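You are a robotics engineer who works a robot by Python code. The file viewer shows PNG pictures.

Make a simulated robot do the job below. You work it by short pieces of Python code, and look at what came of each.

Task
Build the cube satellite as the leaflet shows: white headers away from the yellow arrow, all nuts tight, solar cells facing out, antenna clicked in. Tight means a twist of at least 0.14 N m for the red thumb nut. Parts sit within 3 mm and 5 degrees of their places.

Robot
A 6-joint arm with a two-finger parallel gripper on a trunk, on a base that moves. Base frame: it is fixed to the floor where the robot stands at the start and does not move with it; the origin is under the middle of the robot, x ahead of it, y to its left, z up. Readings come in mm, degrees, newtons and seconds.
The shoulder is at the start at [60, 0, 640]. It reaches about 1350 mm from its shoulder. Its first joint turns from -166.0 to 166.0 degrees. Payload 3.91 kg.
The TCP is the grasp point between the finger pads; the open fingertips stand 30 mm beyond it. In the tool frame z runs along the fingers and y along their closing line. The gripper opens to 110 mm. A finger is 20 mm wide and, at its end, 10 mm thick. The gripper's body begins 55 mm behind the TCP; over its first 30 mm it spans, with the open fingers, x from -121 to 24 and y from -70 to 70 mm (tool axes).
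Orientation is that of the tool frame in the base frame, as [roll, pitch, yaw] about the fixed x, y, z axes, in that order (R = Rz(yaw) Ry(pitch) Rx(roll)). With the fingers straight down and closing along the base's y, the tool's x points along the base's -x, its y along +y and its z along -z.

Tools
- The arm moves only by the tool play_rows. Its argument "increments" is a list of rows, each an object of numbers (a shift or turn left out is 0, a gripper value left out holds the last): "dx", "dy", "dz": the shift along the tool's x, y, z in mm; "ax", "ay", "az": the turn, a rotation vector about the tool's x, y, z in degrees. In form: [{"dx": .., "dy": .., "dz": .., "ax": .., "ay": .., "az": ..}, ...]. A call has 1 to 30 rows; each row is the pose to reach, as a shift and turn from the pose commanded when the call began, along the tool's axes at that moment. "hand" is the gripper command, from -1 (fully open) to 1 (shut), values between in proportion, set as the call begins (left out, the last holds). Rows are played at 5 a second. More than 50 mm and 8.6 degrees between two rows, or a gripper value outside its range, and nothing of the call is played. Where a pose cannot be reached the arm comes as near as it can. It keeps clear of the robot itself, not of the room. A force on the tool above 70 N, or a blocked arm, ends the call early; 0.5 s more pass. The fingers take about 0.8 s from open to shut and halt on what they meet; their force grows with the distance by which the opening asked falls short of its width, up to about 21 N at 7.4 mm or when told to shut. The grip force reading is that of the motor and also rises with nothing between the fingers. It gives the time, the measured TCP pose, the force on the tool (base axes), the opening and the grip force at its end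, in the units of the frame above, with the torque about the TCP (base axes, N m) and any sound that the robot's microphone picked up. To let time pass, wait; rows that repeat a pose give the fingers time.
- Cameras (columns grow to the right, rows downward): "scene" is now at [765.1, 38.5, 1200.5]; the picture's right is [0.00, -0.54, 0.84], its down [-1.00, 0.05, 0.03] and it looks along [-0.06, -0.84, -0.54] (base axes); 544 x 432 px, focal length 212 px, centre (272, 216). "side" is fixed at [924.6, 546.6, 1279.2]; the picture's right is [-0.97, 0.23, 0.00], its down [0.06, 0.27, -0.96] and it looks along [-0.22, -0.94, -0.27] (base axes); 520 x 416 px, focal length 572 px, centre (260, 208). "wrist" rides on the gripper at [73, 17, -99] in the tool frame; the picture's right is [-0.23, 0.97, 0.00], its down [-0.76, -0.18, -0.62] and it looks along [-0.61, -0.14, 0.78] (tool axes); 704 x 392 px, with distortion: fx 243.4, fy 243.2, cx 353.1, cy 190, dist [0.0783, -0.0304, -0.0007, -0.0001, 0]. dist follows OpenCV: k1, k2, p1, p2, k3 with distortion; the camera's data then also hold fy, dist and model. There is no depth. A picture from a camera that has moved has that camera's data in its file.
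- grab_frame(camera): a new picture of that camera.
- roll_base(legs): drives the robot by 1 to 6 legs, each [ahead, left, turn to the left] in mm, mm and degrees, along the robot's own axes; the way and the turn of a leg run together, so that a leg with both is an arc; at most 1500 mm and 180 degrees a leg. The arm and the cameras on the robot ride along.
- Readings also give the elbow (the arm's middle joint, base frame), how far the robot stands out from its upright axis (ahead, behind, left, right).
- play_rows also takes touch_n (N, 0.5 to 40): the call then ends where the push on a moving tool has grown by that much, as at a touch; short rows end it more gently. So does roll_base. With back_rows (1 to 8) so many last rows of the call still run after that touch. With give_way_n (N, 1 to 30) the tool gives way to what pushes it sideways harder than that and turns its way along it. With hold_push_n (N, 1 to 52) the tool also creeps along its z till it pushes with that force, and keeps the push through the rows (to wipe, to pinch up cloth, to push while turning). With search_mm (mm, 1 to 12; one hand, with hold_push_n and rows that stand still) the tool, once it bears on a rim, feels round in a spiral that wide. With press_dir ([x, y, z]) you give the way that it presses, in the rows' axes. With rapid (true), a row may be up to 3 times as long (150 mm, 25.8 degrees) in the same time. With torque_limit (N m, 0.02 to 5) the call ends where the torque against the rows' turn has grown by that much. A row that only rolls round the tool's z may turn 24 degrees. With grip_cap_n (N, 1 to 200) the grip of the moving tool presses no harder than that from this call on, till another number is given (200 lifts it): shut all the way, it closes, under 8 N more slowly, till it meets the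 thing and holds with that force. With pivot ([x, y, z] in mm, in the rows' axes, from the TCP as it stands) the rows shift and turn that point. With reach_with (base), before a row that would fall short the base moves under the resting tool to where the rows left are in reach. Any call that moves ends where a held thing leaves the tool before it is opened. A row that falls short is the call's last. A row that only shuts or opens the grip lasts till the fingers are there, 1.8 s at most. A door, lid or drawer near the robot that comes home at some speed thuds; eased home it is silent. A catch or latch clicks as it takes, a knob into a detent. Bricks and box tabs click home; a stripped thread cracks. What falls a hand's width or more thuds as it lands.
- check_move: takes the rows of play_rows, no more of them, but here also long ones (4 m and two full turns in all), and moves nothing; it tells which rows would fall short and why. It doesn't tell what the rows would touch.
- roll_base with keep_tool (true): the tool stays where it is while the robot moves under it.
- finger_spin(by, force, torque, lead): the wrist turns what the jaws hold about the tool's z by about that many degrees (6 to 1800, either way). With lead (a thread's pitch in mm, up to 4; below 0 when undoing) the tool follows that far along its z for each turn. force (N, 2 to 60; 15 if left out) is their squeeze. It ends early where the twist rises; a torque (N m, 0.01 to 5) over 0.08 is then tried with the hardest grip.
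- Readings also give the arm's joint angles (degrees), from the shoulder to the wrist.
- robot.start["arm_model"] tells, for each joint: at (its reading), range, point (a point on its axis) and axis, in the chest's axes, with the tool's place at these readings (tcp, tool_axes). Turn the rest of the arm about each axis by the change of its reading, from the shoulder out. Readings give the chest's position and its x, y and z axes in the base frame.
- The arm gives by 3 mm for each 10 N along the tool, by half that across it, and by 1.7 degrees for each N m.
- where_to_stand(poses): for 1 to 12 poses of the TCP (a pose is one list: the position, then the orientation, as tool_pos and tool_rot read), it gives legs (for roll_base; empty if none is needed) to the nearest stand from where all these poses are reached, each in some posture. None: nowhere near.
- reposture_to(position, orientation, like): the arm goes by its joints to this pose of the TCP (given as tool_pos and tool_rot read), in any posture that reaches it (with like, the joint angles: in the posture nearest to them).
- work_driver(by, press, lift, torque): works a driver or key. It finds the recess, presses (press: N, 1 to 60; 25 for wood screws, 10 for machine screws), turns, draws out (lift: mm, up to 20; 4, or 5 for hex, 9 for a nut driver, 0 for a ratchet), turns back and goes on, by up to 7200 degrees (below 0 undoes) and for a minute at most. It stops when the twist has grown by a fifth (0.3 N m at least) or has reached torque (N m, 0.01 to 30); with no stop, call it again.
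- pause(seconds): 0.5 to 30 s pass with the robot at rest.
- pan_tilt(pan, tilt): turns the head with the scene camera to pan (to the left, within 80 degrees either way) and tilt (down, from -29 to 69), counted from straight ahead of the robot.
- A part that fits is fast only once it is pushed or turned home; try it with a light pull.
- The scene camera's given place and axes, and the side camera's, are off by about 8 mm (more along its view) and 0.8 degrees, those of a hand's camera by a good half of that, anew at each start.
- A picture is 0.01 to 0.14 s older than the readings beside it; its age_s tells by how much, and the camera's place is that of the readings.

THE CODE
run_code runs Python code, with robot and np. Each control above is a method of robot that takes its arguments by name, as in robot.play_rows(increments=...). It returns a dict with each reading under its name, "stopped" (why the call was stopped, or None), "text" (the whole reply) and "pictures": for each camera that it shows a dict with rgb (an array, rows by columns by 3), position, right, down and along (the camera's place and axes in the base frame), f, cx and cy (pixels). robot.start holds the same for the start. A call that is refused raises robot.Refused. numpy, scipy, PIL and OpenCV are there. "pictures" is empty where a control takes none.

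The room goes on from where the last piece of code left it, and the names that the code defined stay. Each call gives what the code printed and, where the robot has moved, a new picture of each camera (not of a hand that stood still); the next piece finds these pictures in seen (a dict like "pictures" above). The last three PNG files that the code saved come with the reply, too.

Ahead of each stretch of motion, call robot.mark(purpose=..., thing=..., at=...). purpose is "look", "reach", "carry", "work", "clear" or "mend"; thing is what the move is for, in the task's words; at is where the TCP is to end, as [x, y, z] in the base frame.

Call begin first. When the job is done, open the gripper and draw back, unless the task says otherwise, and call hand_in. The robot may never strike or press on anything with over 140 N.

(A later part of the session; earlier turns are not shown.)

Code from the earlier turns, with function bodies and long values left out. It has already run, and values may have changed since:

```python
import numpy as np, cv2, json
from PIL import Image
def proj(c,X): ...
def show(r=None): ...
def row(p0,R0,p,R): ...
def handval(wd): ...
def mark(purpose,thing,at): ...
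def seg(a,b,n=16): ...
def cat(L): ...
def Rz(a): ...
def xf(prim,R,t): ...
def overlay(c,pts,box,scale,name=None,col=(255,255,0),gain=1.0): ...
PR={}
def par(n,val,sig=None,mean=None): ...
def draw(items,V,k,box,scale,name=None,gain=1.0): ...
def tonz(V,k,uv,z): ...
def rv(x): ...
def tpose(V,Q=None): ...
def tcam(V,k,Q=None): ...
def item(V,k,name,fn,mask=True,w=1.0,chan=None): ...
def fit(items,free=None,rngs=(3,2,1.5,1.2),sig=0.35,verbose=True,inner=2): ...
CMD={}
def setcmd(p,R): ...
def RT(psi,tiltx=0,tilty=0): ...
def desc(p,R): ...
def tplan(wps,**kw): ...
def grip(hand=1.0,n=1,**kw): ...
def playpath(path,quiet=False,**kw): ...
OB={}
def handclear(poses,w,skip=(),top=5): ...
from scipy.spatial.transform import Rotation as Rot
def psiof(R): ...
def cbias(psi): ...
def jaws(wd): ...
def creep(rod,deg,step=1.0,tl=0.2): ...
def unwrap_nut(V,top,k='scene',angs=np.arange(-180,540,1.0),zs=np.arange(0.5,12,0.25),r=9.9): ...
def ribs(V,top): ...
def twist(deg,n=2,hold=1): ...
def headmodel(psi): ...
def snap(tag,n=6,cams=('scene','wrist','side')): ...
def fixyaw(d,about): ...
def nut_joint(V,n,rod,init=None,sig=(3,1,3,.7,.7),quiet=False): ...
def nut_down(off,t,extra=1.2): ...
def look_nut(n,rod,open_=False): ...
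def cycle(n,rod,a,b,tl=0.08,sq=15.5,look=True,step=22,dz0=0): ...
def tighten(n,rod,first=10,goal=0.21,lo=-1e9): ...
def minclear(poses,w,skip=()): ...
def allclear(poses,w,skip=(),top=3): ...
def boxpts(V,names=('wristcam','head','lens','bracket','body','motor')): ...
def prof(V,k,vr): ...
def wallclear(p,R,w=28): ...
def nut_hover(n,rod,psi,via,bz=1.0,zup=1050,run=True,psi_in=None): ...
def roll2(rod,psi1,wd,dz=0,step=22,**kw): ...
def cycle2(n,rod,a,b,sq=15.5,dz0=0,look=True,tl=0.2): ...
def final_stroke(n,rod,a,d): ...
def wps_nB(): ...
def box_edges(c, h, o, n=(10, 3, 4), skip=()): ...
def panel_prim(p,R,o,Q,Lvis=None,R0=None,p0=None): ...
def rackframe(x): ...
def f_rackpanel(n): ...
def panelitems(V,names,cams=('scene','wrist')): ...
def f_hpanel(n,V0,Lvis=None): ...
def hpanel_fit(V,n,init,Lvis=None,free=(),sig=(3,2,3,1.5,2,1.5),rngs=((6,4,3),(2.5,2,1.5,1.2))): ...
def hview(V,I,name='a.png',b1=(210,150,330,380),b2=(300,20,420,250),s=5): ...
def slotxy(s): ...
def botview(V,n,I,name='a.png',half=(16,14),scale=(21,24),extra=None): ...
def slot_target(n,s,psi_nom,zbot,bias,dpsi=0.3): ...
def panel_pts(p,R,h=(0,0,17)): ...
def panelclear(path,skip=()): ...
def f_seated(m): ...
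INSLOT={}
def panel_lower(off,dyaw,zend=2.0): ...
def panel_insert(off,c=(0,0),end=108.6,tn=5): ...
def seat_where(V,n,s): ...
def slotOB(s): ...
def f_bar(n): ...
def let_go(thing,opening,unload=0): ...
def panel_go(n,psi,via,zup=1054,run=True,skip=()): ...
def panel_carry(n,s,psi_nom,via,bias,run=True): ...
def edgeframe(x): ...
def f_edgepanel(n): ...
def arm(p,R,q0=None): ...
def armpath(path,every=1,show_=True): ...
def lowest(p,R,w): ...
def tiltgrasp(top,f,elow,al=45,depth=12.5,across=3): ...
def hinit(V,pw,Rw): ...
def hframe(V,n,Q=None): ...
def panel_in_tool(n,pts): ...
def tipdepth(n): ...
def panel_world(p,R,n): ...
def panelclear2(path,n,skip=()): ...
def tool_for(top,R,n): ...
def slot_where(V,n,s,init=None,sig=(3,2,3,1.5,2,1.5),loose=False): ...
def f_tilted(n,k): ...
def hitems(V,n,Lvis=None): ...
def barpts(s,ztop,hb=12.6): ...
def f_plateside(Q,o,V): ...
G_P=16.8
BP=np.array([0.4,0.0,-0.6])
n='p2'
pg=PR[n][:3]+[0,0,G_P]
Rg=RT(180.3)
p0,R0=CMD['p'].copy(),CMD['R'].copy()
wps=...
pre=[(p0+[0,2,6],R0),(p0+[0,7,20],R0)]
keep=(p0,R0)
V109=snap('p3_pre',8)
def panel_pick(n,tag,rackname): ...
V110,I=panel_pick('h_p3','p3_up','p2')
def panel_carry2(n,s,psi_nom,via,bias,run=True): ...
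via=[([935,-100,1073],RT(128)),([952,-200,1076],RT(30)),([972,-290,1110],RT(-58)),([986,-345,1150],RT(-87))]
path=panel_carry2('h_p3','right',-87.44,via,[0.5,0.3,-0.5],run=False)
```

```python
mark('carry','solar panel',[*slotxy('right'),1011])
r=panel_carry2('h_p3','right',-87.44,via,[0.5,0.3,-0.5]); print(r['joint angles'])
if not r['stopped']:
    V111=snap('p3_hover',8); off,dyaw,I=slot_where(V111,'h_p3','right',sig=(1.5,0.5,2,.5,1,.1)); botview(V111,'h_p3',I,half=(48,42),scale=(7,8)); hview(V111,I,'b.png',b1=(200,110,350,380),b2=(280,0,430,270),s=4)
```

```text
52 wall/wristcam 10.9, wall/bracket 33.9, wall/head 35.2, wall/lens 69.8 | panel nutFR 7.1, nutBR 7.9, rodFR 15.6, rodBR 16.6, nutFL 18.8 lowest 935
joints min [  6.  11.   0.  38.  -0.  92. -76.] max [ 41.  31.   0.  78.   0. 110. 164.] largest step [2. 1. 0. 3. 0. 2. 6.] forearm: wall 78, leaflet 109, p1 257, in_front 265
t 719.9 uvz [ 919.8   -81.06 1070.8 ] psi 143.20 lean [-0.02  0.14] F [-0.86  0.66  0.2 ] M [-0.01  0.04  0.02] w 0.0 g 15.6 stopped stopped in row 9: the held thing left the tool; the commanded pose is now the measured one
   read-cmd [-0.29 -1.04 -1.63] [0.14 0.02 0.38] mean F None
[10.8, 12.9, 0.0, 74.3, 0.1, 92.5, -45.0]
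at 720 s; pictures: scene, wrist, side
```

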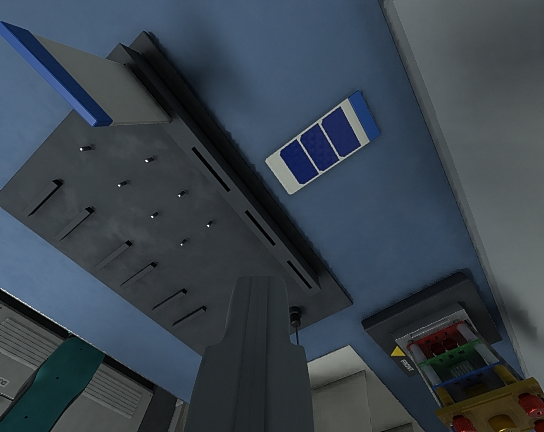

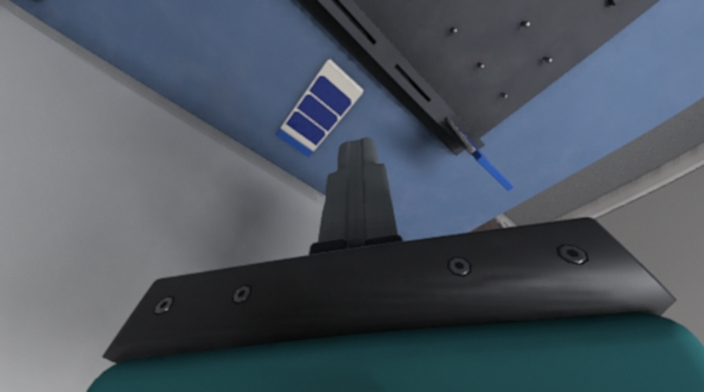

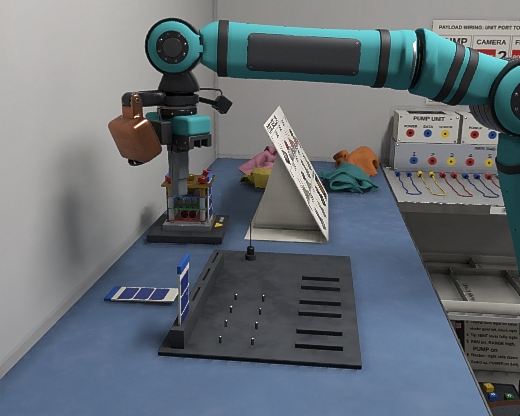

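```python
print(r['text'][-200:])
V112=snap('drop2',10)
for nm,uv in dict(f1=(265.5,160),f2=(290,195),b1=(361,90),b2=(380.5,135.5)).items(): print(nm,tonz(V112,'scene',uv,854 if nm[0]=='f' else 857))
A=[tonz(V112,'scene',uv,z) for uv,z in (((265.5,160),854),((290,195),854),((361,90),857),((380.5,135.5),857))]
foot=(A[0]+A[1])/2; top=(A[2]+A[3])/2; d=top-foot
def flatframe(x):
    # bar top's middle, heading of the bar end, pitch, roll; local y is up (cells), local z runs to the foot
    f=-np.array([np.cos(np.radians(x[3])),np.sin(np.radians(x[3])),0]); ey=np.array([0,0,1.]); ex=np.cross(ey,f)
    return np.array(x[:3]), np.c_[ex,ey,f]@rv([x[4],0,x[5]])
def f_flat(n):
    def f(Q,o,V):
        p,R=flatframe(Q[n]); W,tb,hb,tp,L=Q['pd']
        E=[seg([s*W,1.2,15],[s*W,1.2,114],20) for s in(1,-1)]+[seg([-23,0.3,L],[23,0.3,L],12),seg([-25,tb,hb],[25,tb,hb],12),seg([-25,tb,0],[25,tb,0],12)]
        return xf(cat(E),R,p)
    return f
par('flat',[top[0],top[1],854,np.degrees(np.arctan2(d[1],d[0])),0.7,0],[5,5,2,3,0.2,0.2])
I=[item(V112,k,'flat',f_flat('flat')) for k in('scene','wrist','side')]; SD=fit(I,free=['flat'],rngs=(4,3,2,1.5)); print(PR['flat'],SD)
pF,RF=flatframe(PR['flat']); print('foot',pF+120*RF[:,2])
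Image.fromarray(np.hstack([draw(I,V112,'scene',(255,80,395,205),5,gain=1.4),draw(I,V112,'wrist',(270,50,370,175),5,gain=1.2),draw(I,V112,'side',(98,255,190,333),8,gain=1.1)[:625][np.r_[0:624,623]]])).save('a.png')
```

```text
t axes: [[1.0, 0.0008, -0.0039], [-0.0008, 1.0, 0.0004], [0.0039, -0.0004, 1.0]]
head pan, tilt: [-0.1, 23.9]
stopped in row 9: the held thing left the tool; the commanded pose is now the measured one
f1 [930.62 -60.51 854.  ]
f2 [ 929.3  -113.56  854.  ]
b1 [1052.73  -62.25  857.  ]
b2 [1050.27 -114.95  857.  ]
edge fit: n 228 median |r| 0.18 px within .5 px 0.75
[1049.71  -86.83  854.99   -0.38    1.36   -0.09] {'flat': array([0.08, 0.12, 0.18, 0.1 , 0.12, 0.16])}
foot [929.74 -86.04 852.15]
at 720 s; pictures: a.png
```

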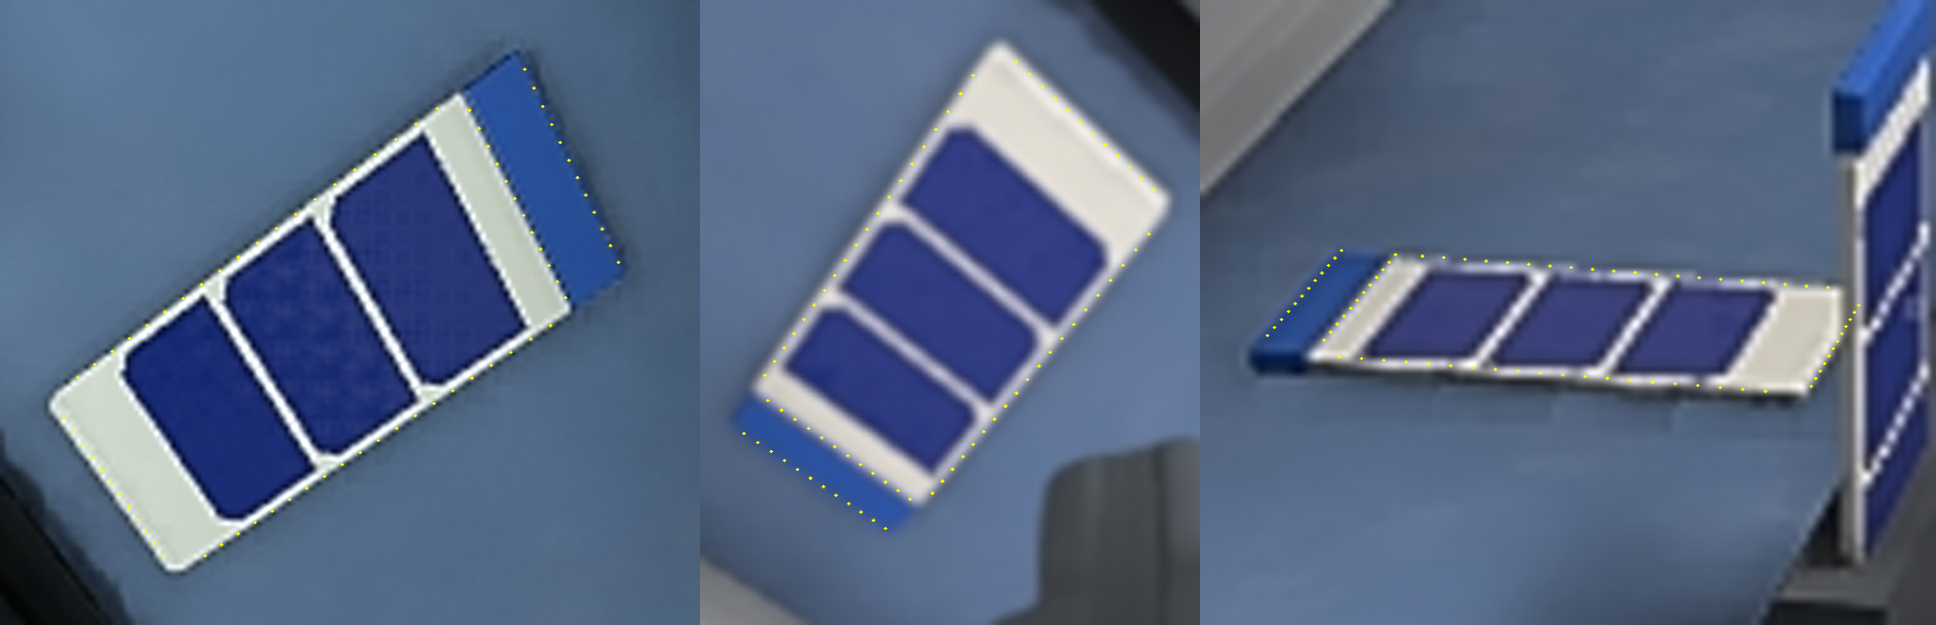

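```python
import inspect
print(PR['pd'],PR['flat']); print(list(OB.keys()))
show()
V=V112
for k,s in (('scene',2.4),('wrist',2.0),('side',2.4)):
    c=tcam(V,k); H,W=c['rgb'].shape[:2]
    overlay(c,[],(0,0,W,H),s,k+'.png',gain=1.2)
```

```text
[ 27.     2.85  12.6    1.75 120.  ] [1049.71  -86.83  854.99   -0.38    1.36   -0.09]
['p1', 'rack', 'rodBL', 'rodBR', 'rodFL', 'rodFR', 'ant', 'leaflet', 'wall', 'topj', 'nutFR', 'nutFL', 'nutBR', 'nutBL', 'in_front', 'in_back']
t 719.9 uvz [ 919.8   -81.06 1070.8 ] psi 143.20 lean [-0.02  0.14] F [-0.86  0.66  0.2 ] M [-0.01  0.04  0.02] w 0.0 g 15.6 stopped stopped in row 9: the held thing left the tool; the commanded pose is now the measured one
at 720 s; pictures: scene.png, wrist.png, side.png
```

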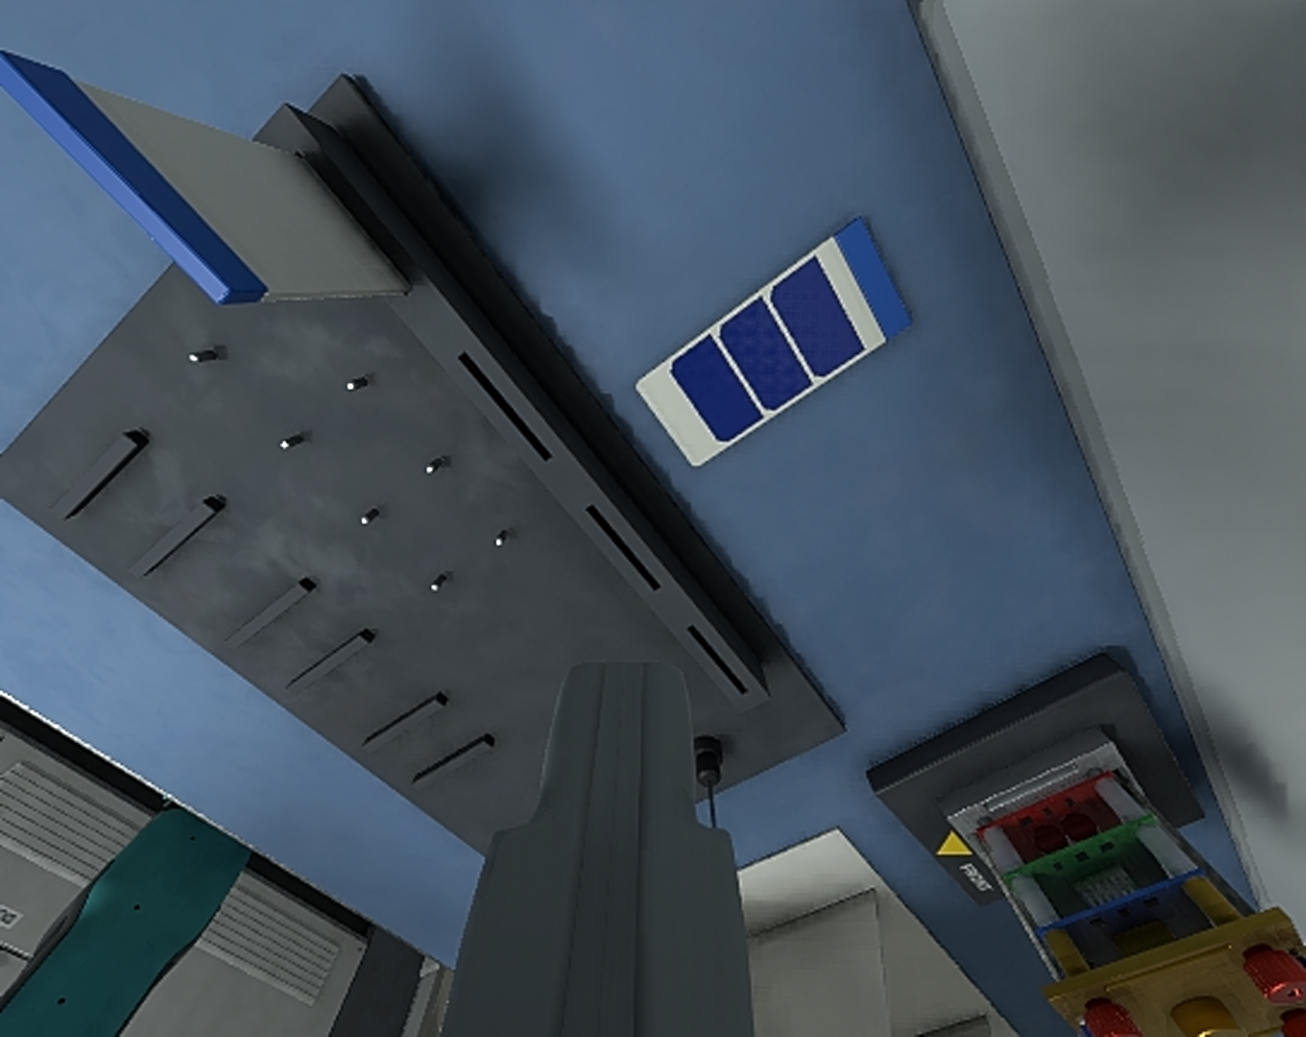

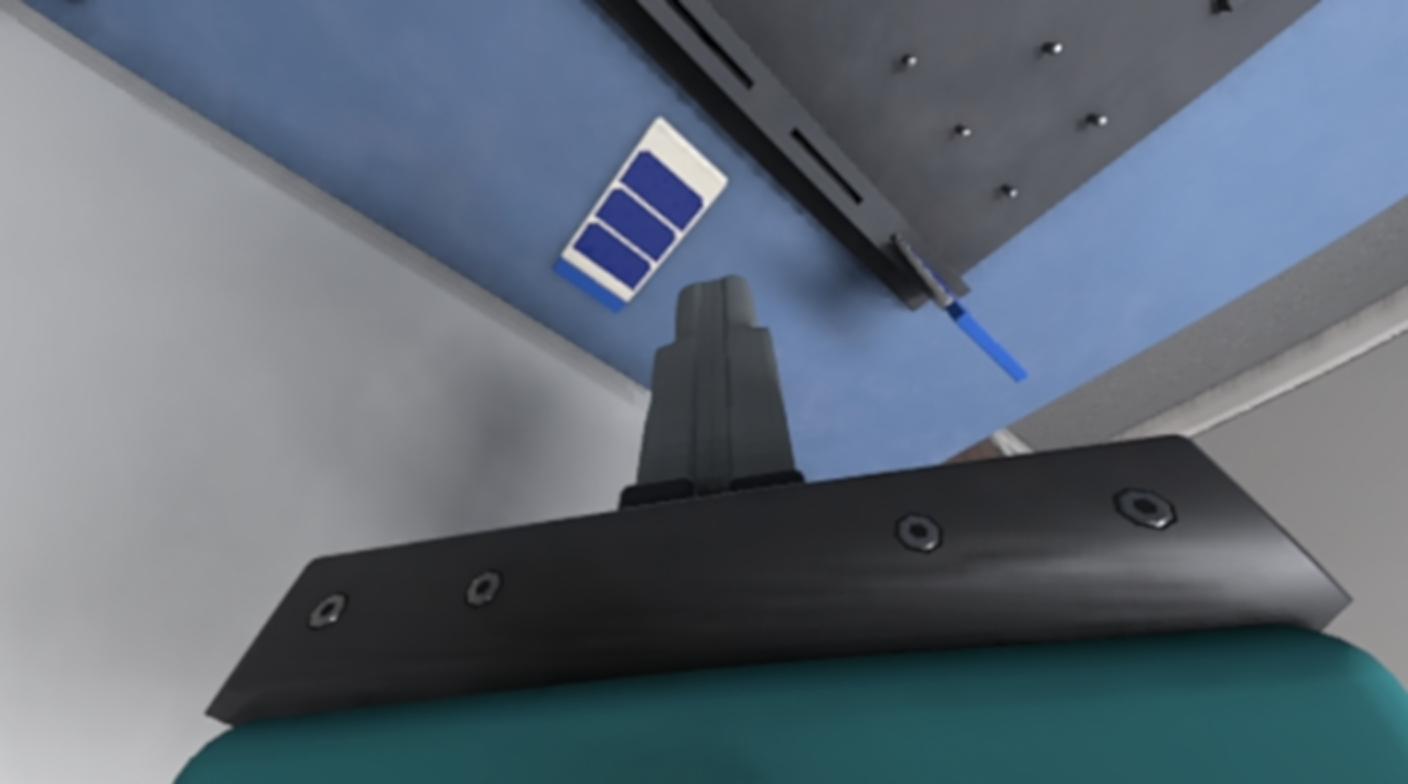

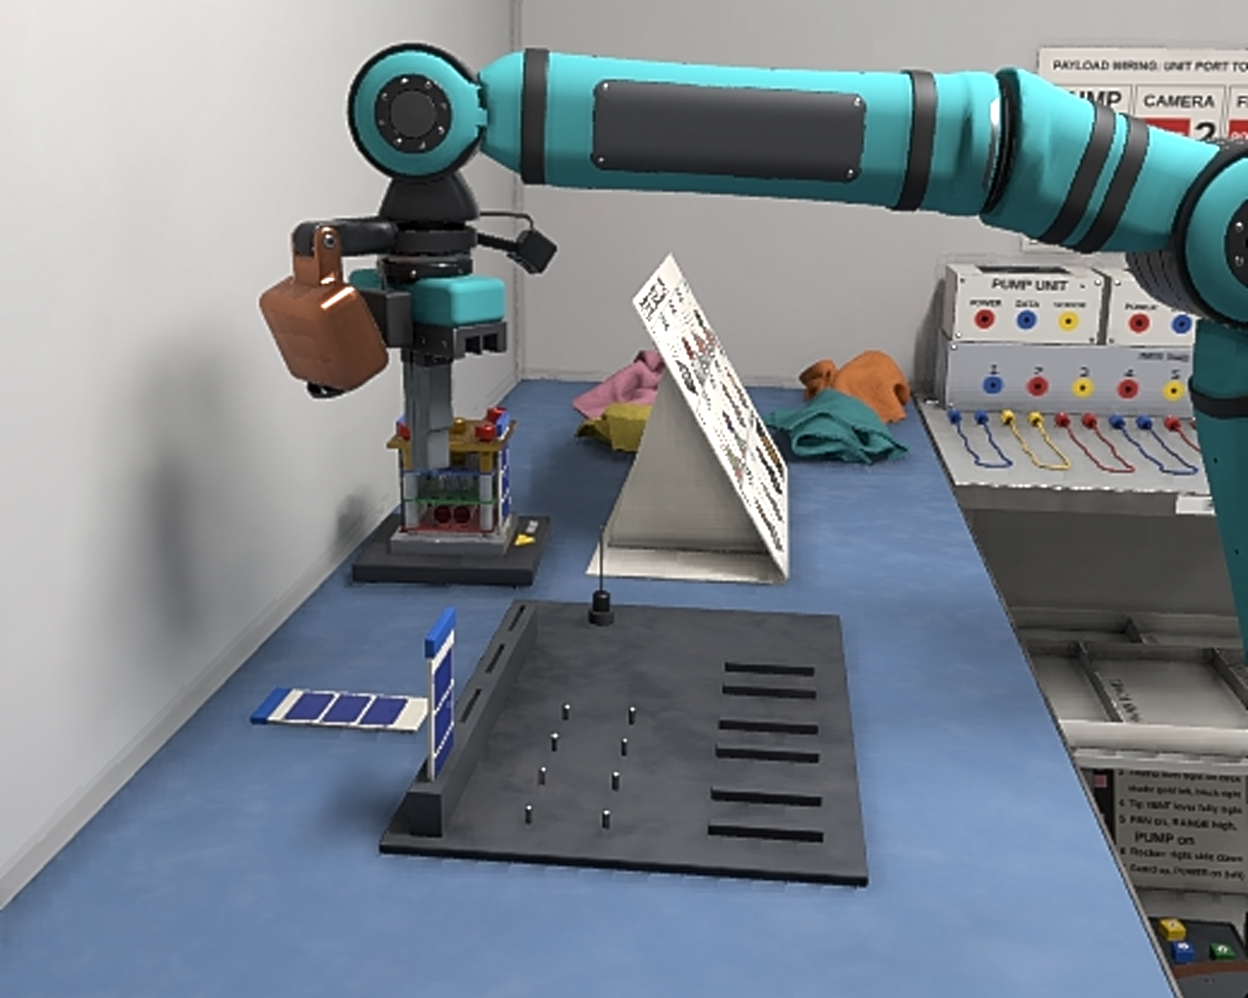

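```python
pf,Rf=flatframe(PR['flat'])
g1=pf+Rf@[0,0,74.5]; print(g1, Rf)
psi1=90+PR['flat'][3]
R1=RT(psi1); print(R1)
ph=np.array([g1[0],g1[1],889.0])
path=tplan([([ph[0]-8,ph[1],965],RT(psi1+2)),([ph[0],ph[1],915],R1),(ph,R1)],v=34,w=8,acc=10,blend=22,vend=5)
print(len(path),handclear(path,70,top=6)); armpath(path)
print([wallclear(p,R,70) for p,R in path])
print('wall OB u',OB['wall'][:,0].min(),OB['wall'][:,0].max())
print(robot.check_move(increments=[row(CMD['p'],CMD['R'],p,R) for p,R in path])['text'])
```

```text
[975.23 -86.34 853.23] [[-0.01 -0.02 -1.  ]
 [-1.   -0.    0.01]
 [-0.    1.   -0.02]]
[[-1.    0.01  0.  ]
 [ 0.01  1.    0.  ]
 [ 0.    0.   -1.  ]]
14 wall/bracket 2.7, wall/head 7.9, wall/lens 39.5, rack/tip 71.6, rack/finger 72.4, p1/wristcam 77.7
joints min [ 11.  14.   0.  74.  -0.  76. -43.] max [12. 19.  0. 85. -0. 92.  8.] largest step [0. 1. 0. 1. 0. 2. 8.] forearm: wall 83, p1 136, rack 175, ant 209
[(79.6, 'head'), (72.0, 'head'), (60.4, 'head'), (46.9, 'head'), (35.0, 'head'), (25.4, 'head'), (16.2, 'bracket'), (9.4, 'bracket'), (5.1, 'bracket'), (2.0, 'bracket'), (0.4, 'bracket'), (-0.3, 'bracket'), (-0.3, 'bracket'), (-0.3, 'bracket')]
wall OB u 1103.0 1103.0
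every row is in reach
at 720 s; pictures: scene, wrist, side
```

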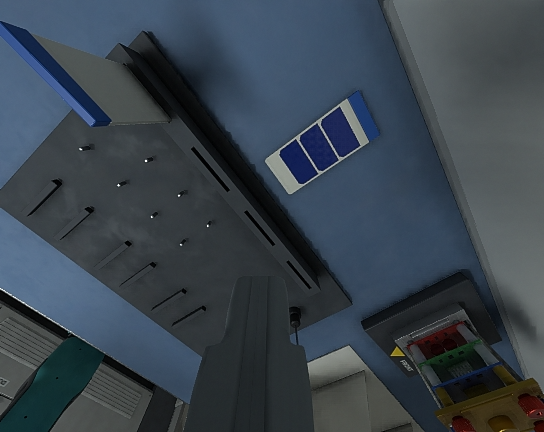

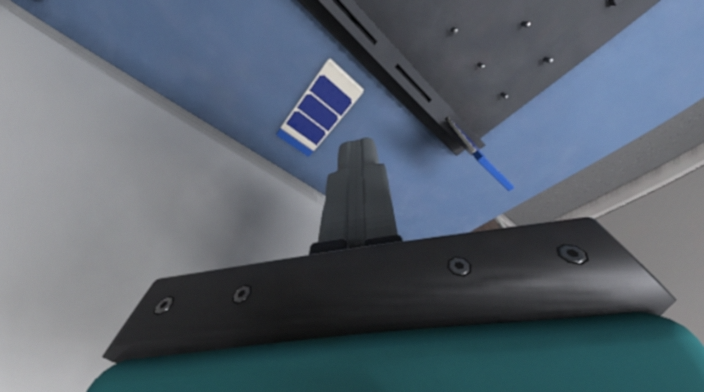

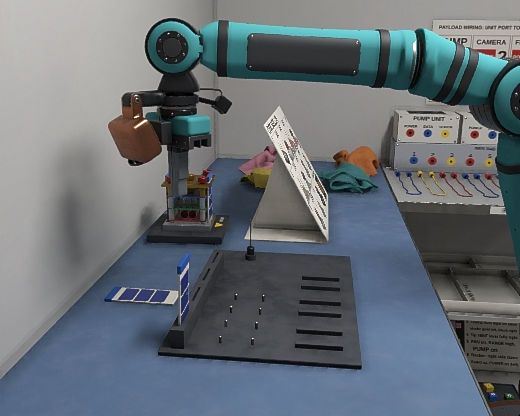

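```python
V=V112; c=tcam(V,'scene')
pts=np.array([[u,v,851] for u in (1095,1100,1103,1108) for v in np.arange(-300,40,20)])
overlay(c,proj(c,pts),(350,0,480,280),4.5,'a.png',gain=1.4)
c=tcam(V,'side')
pts=np.array([[u,v,851] for u in (1100,) for v in np.arange(-500,200,25)]+[[909,v,z] for z in(851,862) for v in np.arange(-300,120,25)])
overlay(c,proj(c,pts),(0,200,260,400),5,'b.png',gain=1.2)
for uv in [(381,2),(395,50),(410,100),(426,150),(442,200)]:
    print(tonz(V,'scene',uv,851))
```

```text
[1101.31  -10.58  851.  ]
[1097.33  -51.97  851.  ]
[1092.84 -102.6   851.  ]
[1088.45 -163.44  851.  ]
[1083.16 -236.89  851.  ]
at 720 s; pictures: a.png, b.png
```

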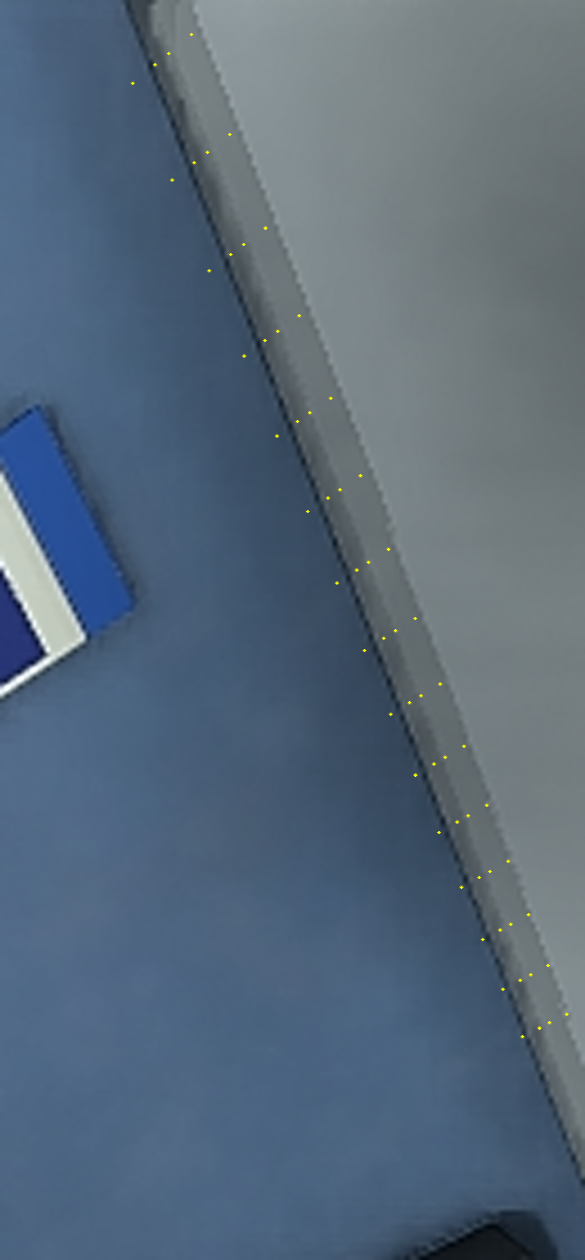

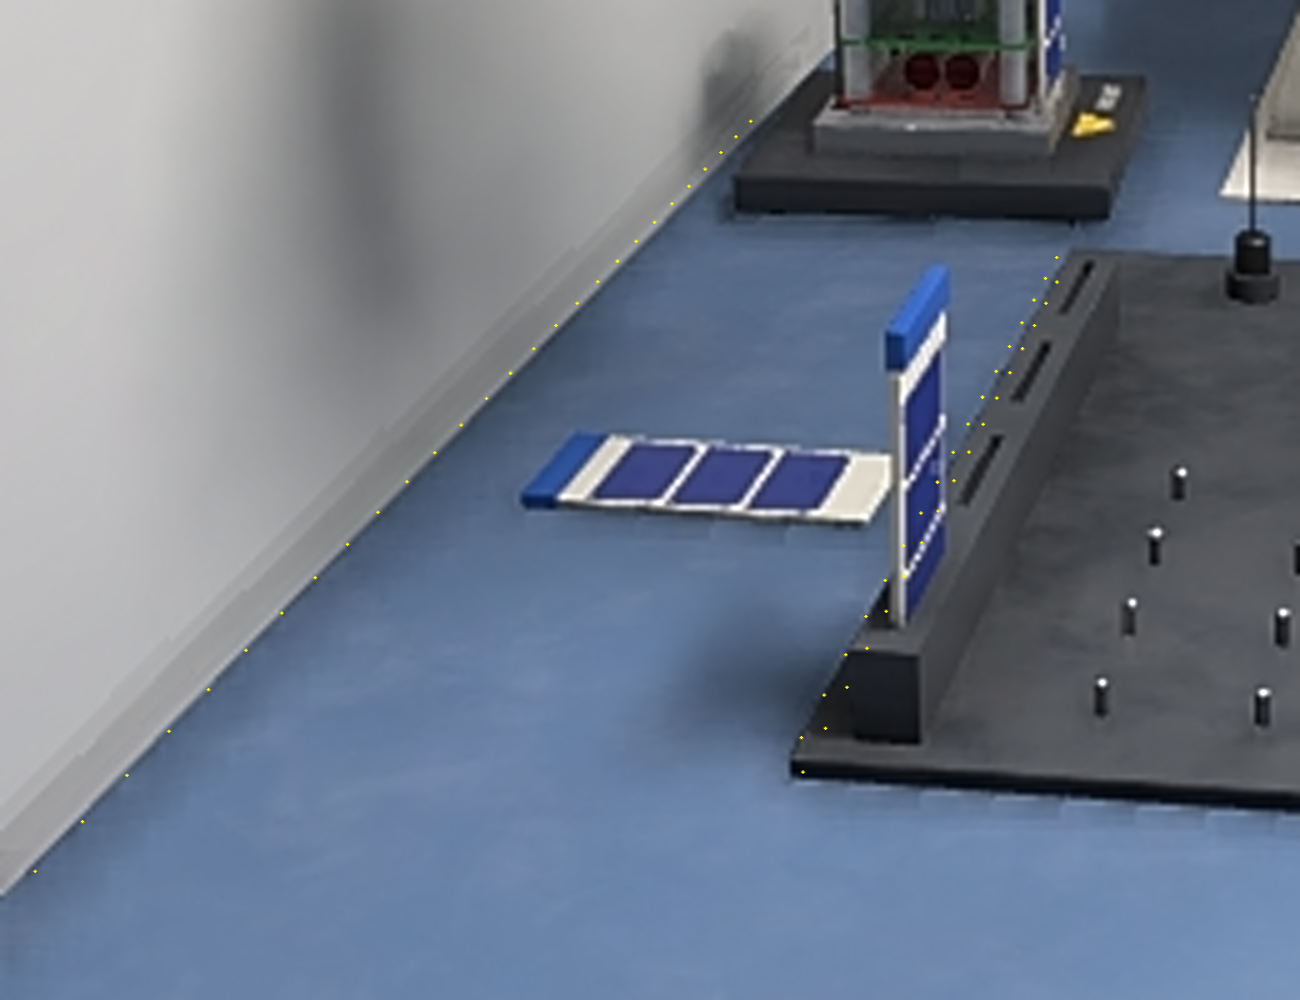

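```python
g1=pf+Rf@[0,0,77]
ph=np.array([g1[0],g1[1],889.0])
path=tplan([([ph[0]-8,ph[1],965],RT(psi1+2)),([ph[0],ph[1],915],R1),(ph,R1)],v=32,w=8,acc=10,blend=22,vend=4)
print(len(path),handclear(path,70,top=4))
mark('mend','fallen solar panel',[ph[0],ph[1],881])
r=playpath(path+[path[-1]]*2,hand=handval(68))
V113=V=snap('113',8)
par('flat',PR['flat'],[4,4,.5,2,.3,.2])
I=[item(V,k,'flat',f_flat('flat')) for k in('scene','wrist')]
fit(I,free=['flat'],rngs=(7,5,3,2,1.5)); print(PR['flat'],desc(*tpose(V)))
Image.fromarray(draw(I,V,'scene',(140,0,420,400),3,gain=1.4)).save('a.png')
Image.fromarray(draw(I,V,'wrist',(230,0,490,260),4,gain=1.2)).save('b.png')
```

```text
15 wall/bracket 5.2, wall/head 10.3, wall/lens 42.0, rack/tip 69.4
t 723.5 uvz [973.23 -85.72 886.6 ] psi 90.20 lean [-0.   0.4] F [-0.56 -0.83  0.8 ] M [-0.02 -0.03  0.  ] w 68.3 g 0.0 stopped None
   read-cmd [ 0.5   0.61 -2.4 ] [ 0.4  -0.    0.58] mean F [-0.23  0.26  0.16]
edge fit: n 151 median |r| 0.41 px within .5 px 0.60
[1050.98  -86.46  853.23   -0.64   -0.05   -0.05] [972.11 -85.37 886.9 ] psi 90.23 lean [0.06 0.33]
at 724 s; pictures: scene, wrist, side, a.png, b.png
```

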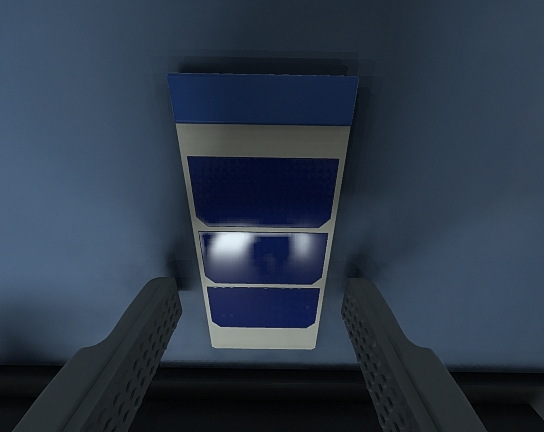

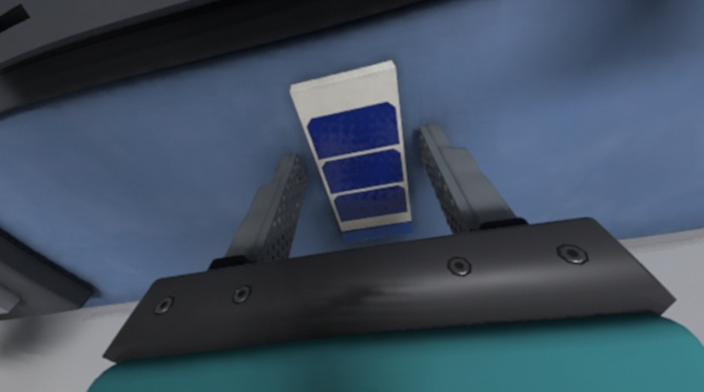

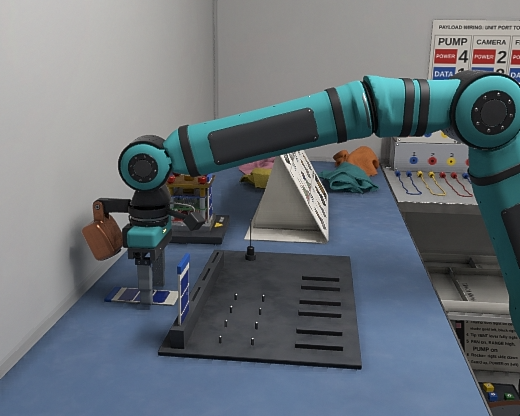

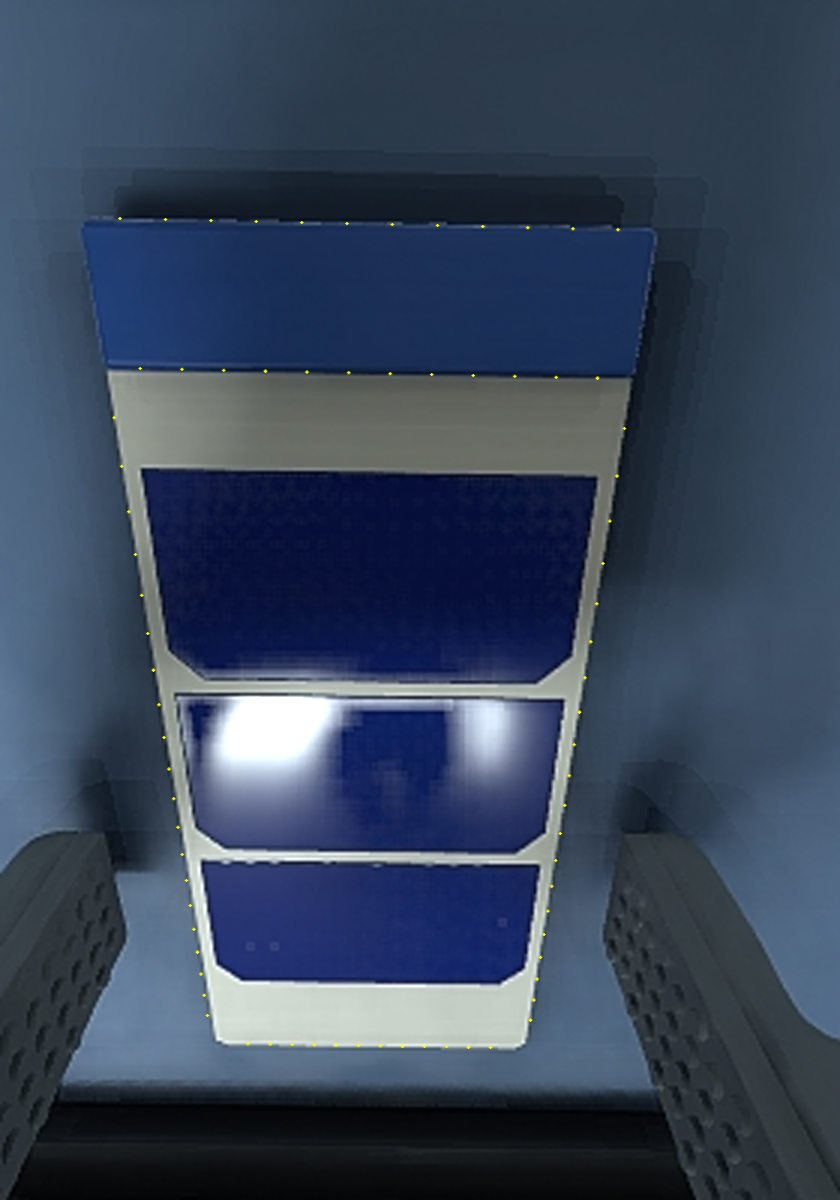

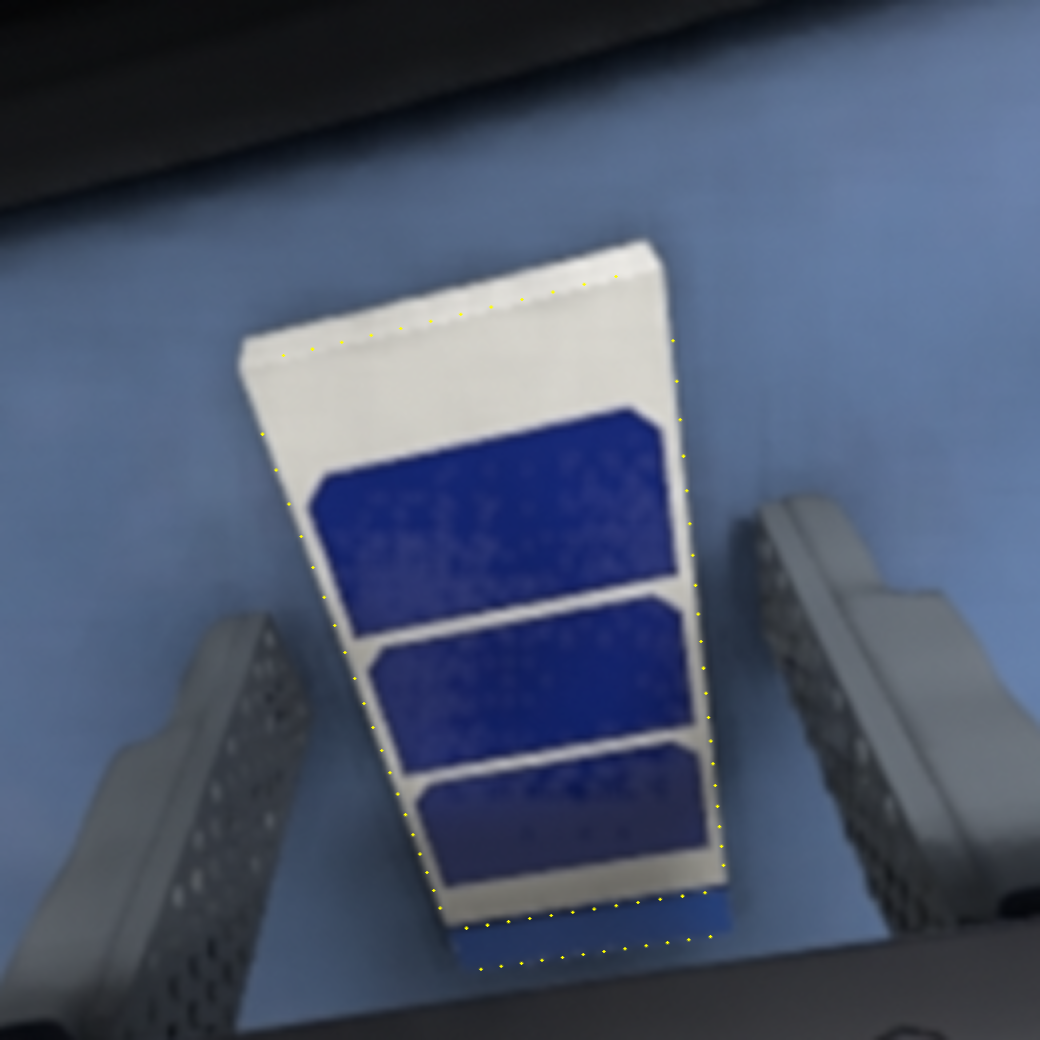

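```python
p0,R0=CMD['p'].copy(),CMD['R'].copy()
Rn=rv([-0.33,0,-0.75])@R0
path=[(p0+[0,-0.5,-d],Rn) for d in (2,4,5.3,6.1,6.8,7.5,8.2,8.9,9.6,10.3)]
r=playpath(path,touch_n=2)
V114=V=snap('114',8)
I=[item(V,k,'flat',f_flat('flat')) for k in('scene','wrist')]
par('flat',PR['flat'],[2,2,1.5,1,.5,.5])
fit(I,free=['flat'],rngs=(4,3,2,1.5)); print(PR['flat'],desc(*tpose(V)))
Image.fromarray(draw(I,V,'scene',(140,200,400,340),5,gain=1.6)).save('a.png')
```

```text
t 725.8 uvz [973.36 -86.1  879.6 ] psi 89.10 lean [ 0.1 -0.2] F [-0.7   0.82  1.3 ] M [ 0.08  0.03 -0.01] w 68.3 g 0.2 stopped stopped in row 9: the force on the tool changed by as much as was asked; the commanded pose now lies on the row's line, as far along as the tool got
   read-cmd [0.63 0.73 0.01] [ 0.13 -0.1   0.23] mean F None
edge fit: n 140 median |r| 0.30 px within .5 px 0.62
[1051.57  -86.43  853.07   -0.68   -0.15    0.02] [971.93 -86.41 879.68] psi 89.12 lean [ 0.02 -0.19]
at 726 s; pictures: scene, wrist, side, a.png
```

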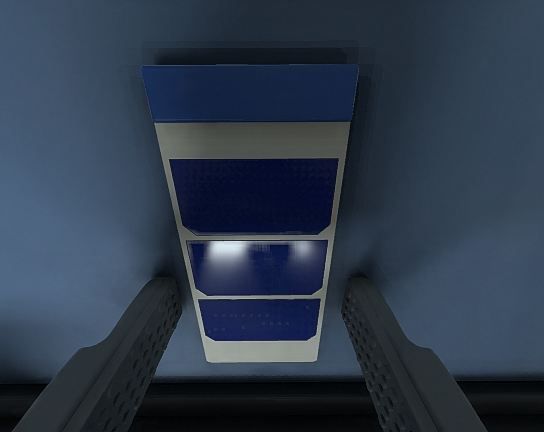

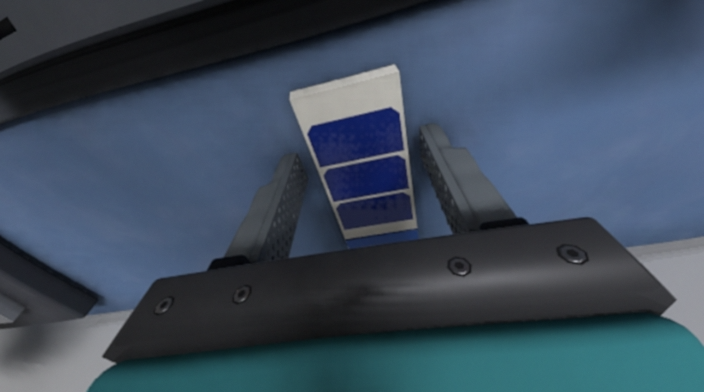

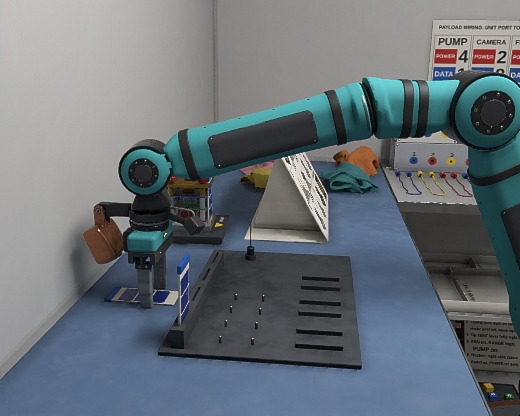

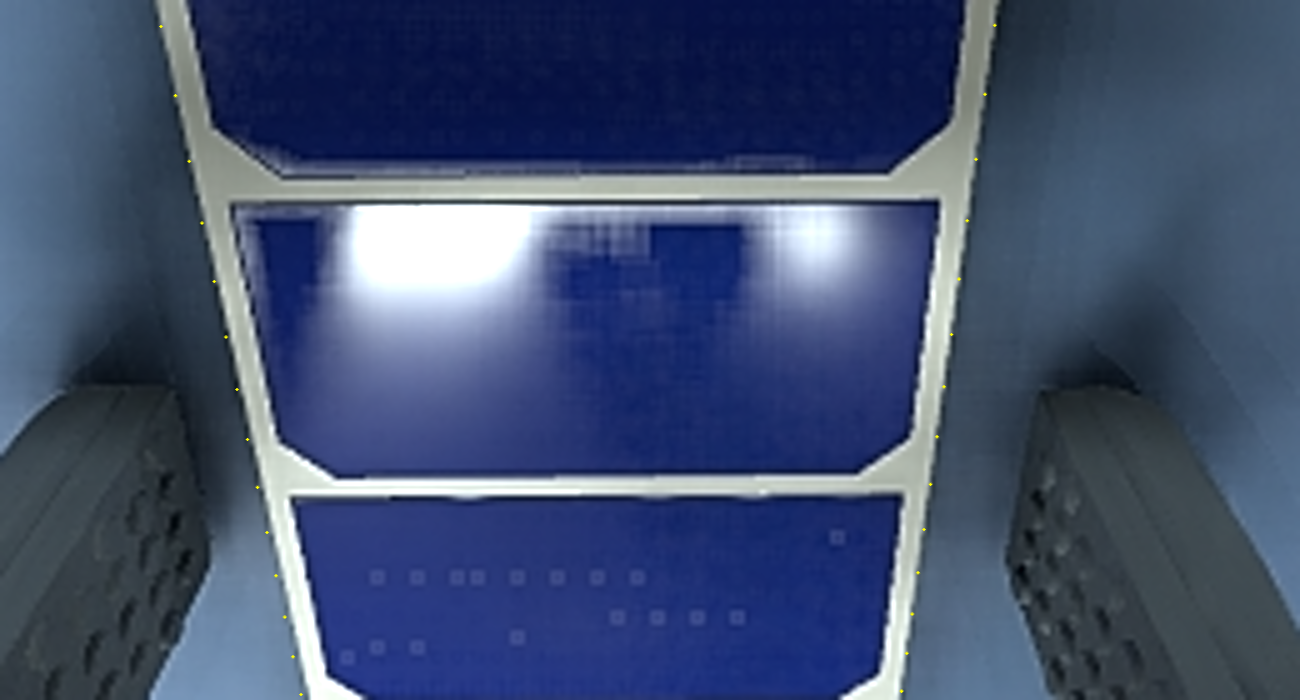

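```python
p0,R0=CMD['p'].copy(),CMD['R'].copy()
r=playpath([(p0+[0,0,0.2],R0)]*4,hand=handval(48.5))
V115=V=snap('115',6)
I=[item(V,k,'flat',f_flat('flat')) for k in('scene','wrist')]
par('flat',PR['flat'],[2,2,1.5,1,.5,.5])
fit(I,free=['flat'],rngs=(4,3,2,1.5)); print(PR['flat'],desc(*tpose(V)))
p0=CMD['p'].copy()
R2=Rz(-89.0)@R0
path=[(p0+[0,0,2],R0),(p0+[0,0,4.5],R0)]+[(p0+[1.5*s,12*s,6.0],Rz(-89*s)@R0) for s in (np.cumsum([2.5,5,7]+[7.5]*8+[7,5,2.5])/89.)]+[(p0+[1.5,12,3.5],R2)]
print(len(path),handclear(path,54,top=6)); armpath(path)
```

```text
t 726.9 uvz [973.58 -86.13 879.7 ] psi 89.20 lean [-0.1 -0.1] F [-0.6 -0.1 -0.1] M [ 0.    0.02 -0.02] w 53.3 g 12.4 stopped None
   read-cmd [ 0.85  0.7  -0.09] [0.23 0.1  0.33] mean F [-0.17  0.32 -0.09]
edge fit: n 115 median |r| 0.40 px within .5 px 0.57
[1052.    -86.55  852.69   -0.36   -0.39   -0.18] [972.32 -86.31 879.43] psi 89.17 lean [-0.14 -0.06]
17 wall/bracket 4.3, wall/head 6.6, p1/wristcam 34.8, rack/finger 38.8, wall/lens 40.9, rack/tip 43.6
joints min [11. 19.  0. 85. -0. 75.  9.] max [12. 20.  0. 86.  0. 76. 98.] largest step [0. 0. 0. 0. 0. 0. 8.] forearm: wall 83, p1 125, rack 168, ant 205
at 727 s; pictures: scene, wrist, side
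```

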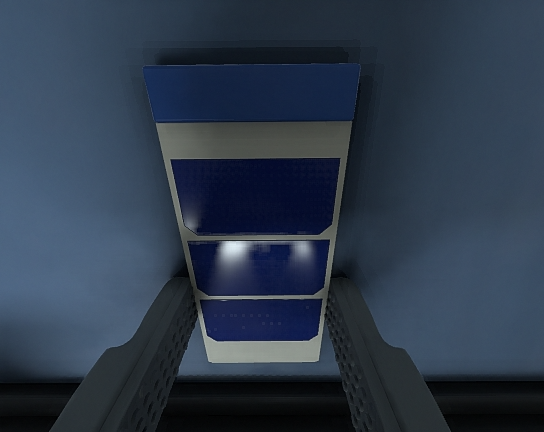

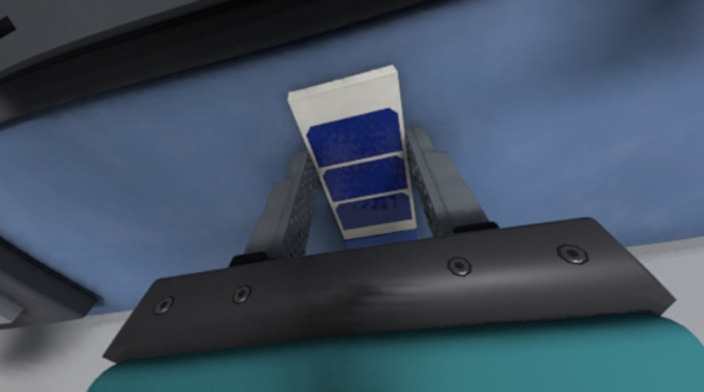

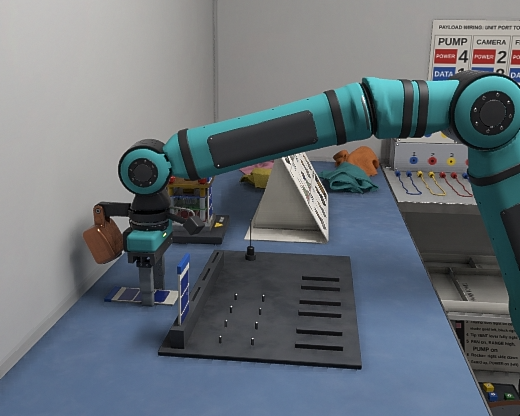

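```python
mark('mend','fallen solar panel',p0+[1.5,12,0])
r=playpath(path)
if not r['stopped']:
    p1_,R1_=CMD['p'].copy(),CMD['R'].copy()
    r=playpath([(p1_+[0,0,-d],R1_) for d in (1,1.8,2.5,3.1,3.7,4.3,4.9,5.5)],touch_n=1.5)
V116=V=snap('116',6)
pt,Rtt=tpose(V); p115,R115=tpose(V115); pf,Rf=flatframe(PR['flat']); pn=pt+Rtt@R115.T@(pf-p115)
par('flat',[*pn,PR['flat'][3]+psiof(Rtt)-psiof(R115),-0.2,0],[2,2,1.5,1,1,.5]); print(PR['flat'])
I=[item(V,k,'flat',f_flat('flat')) for k in('scene','wrist')]
fit(I,free=['flat'],rngs=(4,3,2,1.5)); print(PR['flat'],desc(*tpose(V)))
```

```text
t 730.7 uvz [973.14 -73.16 884.6 ] psi 0.40 lean [-0.1  0.1] F [ 0.04 -1.04 -0.2 ] M [ 0.02  0.03 -0.03] w 53.3 g 12.7 stopped None
   read-cmd [-1.09  1.66  1.31] [ 0.1  -0.23  0.53] mean F None
t 732.7 uvz [973.15 -74.43 879.4 ] psi 0.40 lean [-0.1 -0. ] F [-0.59 -1.37  0.7 ] M [-0.02 -0.05 -0.02] w 53.3 g 12.7 stopped stopped in row 8: the force on the tool changed by as much as was asked; the commanded pose now lies on the row's line, as far along as the tool got
   read-cmd [-1.08  0.39  0.  ] [ 0.   -0.23  0.53] mean F None
[ 975.11 -153.15  852.81  -89.05   -0.2     0.  ]
edge fit: n 102 median |r| 0.28 px within .5 px 0.68
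[ 975.31 -152.79  853.5   -88.84    0.01   -0.06] [973.53 -73.42 879.37] psi 0.48 lean [-0.07  0.01]
at 733 s; pictures: scene, wrist, side
```

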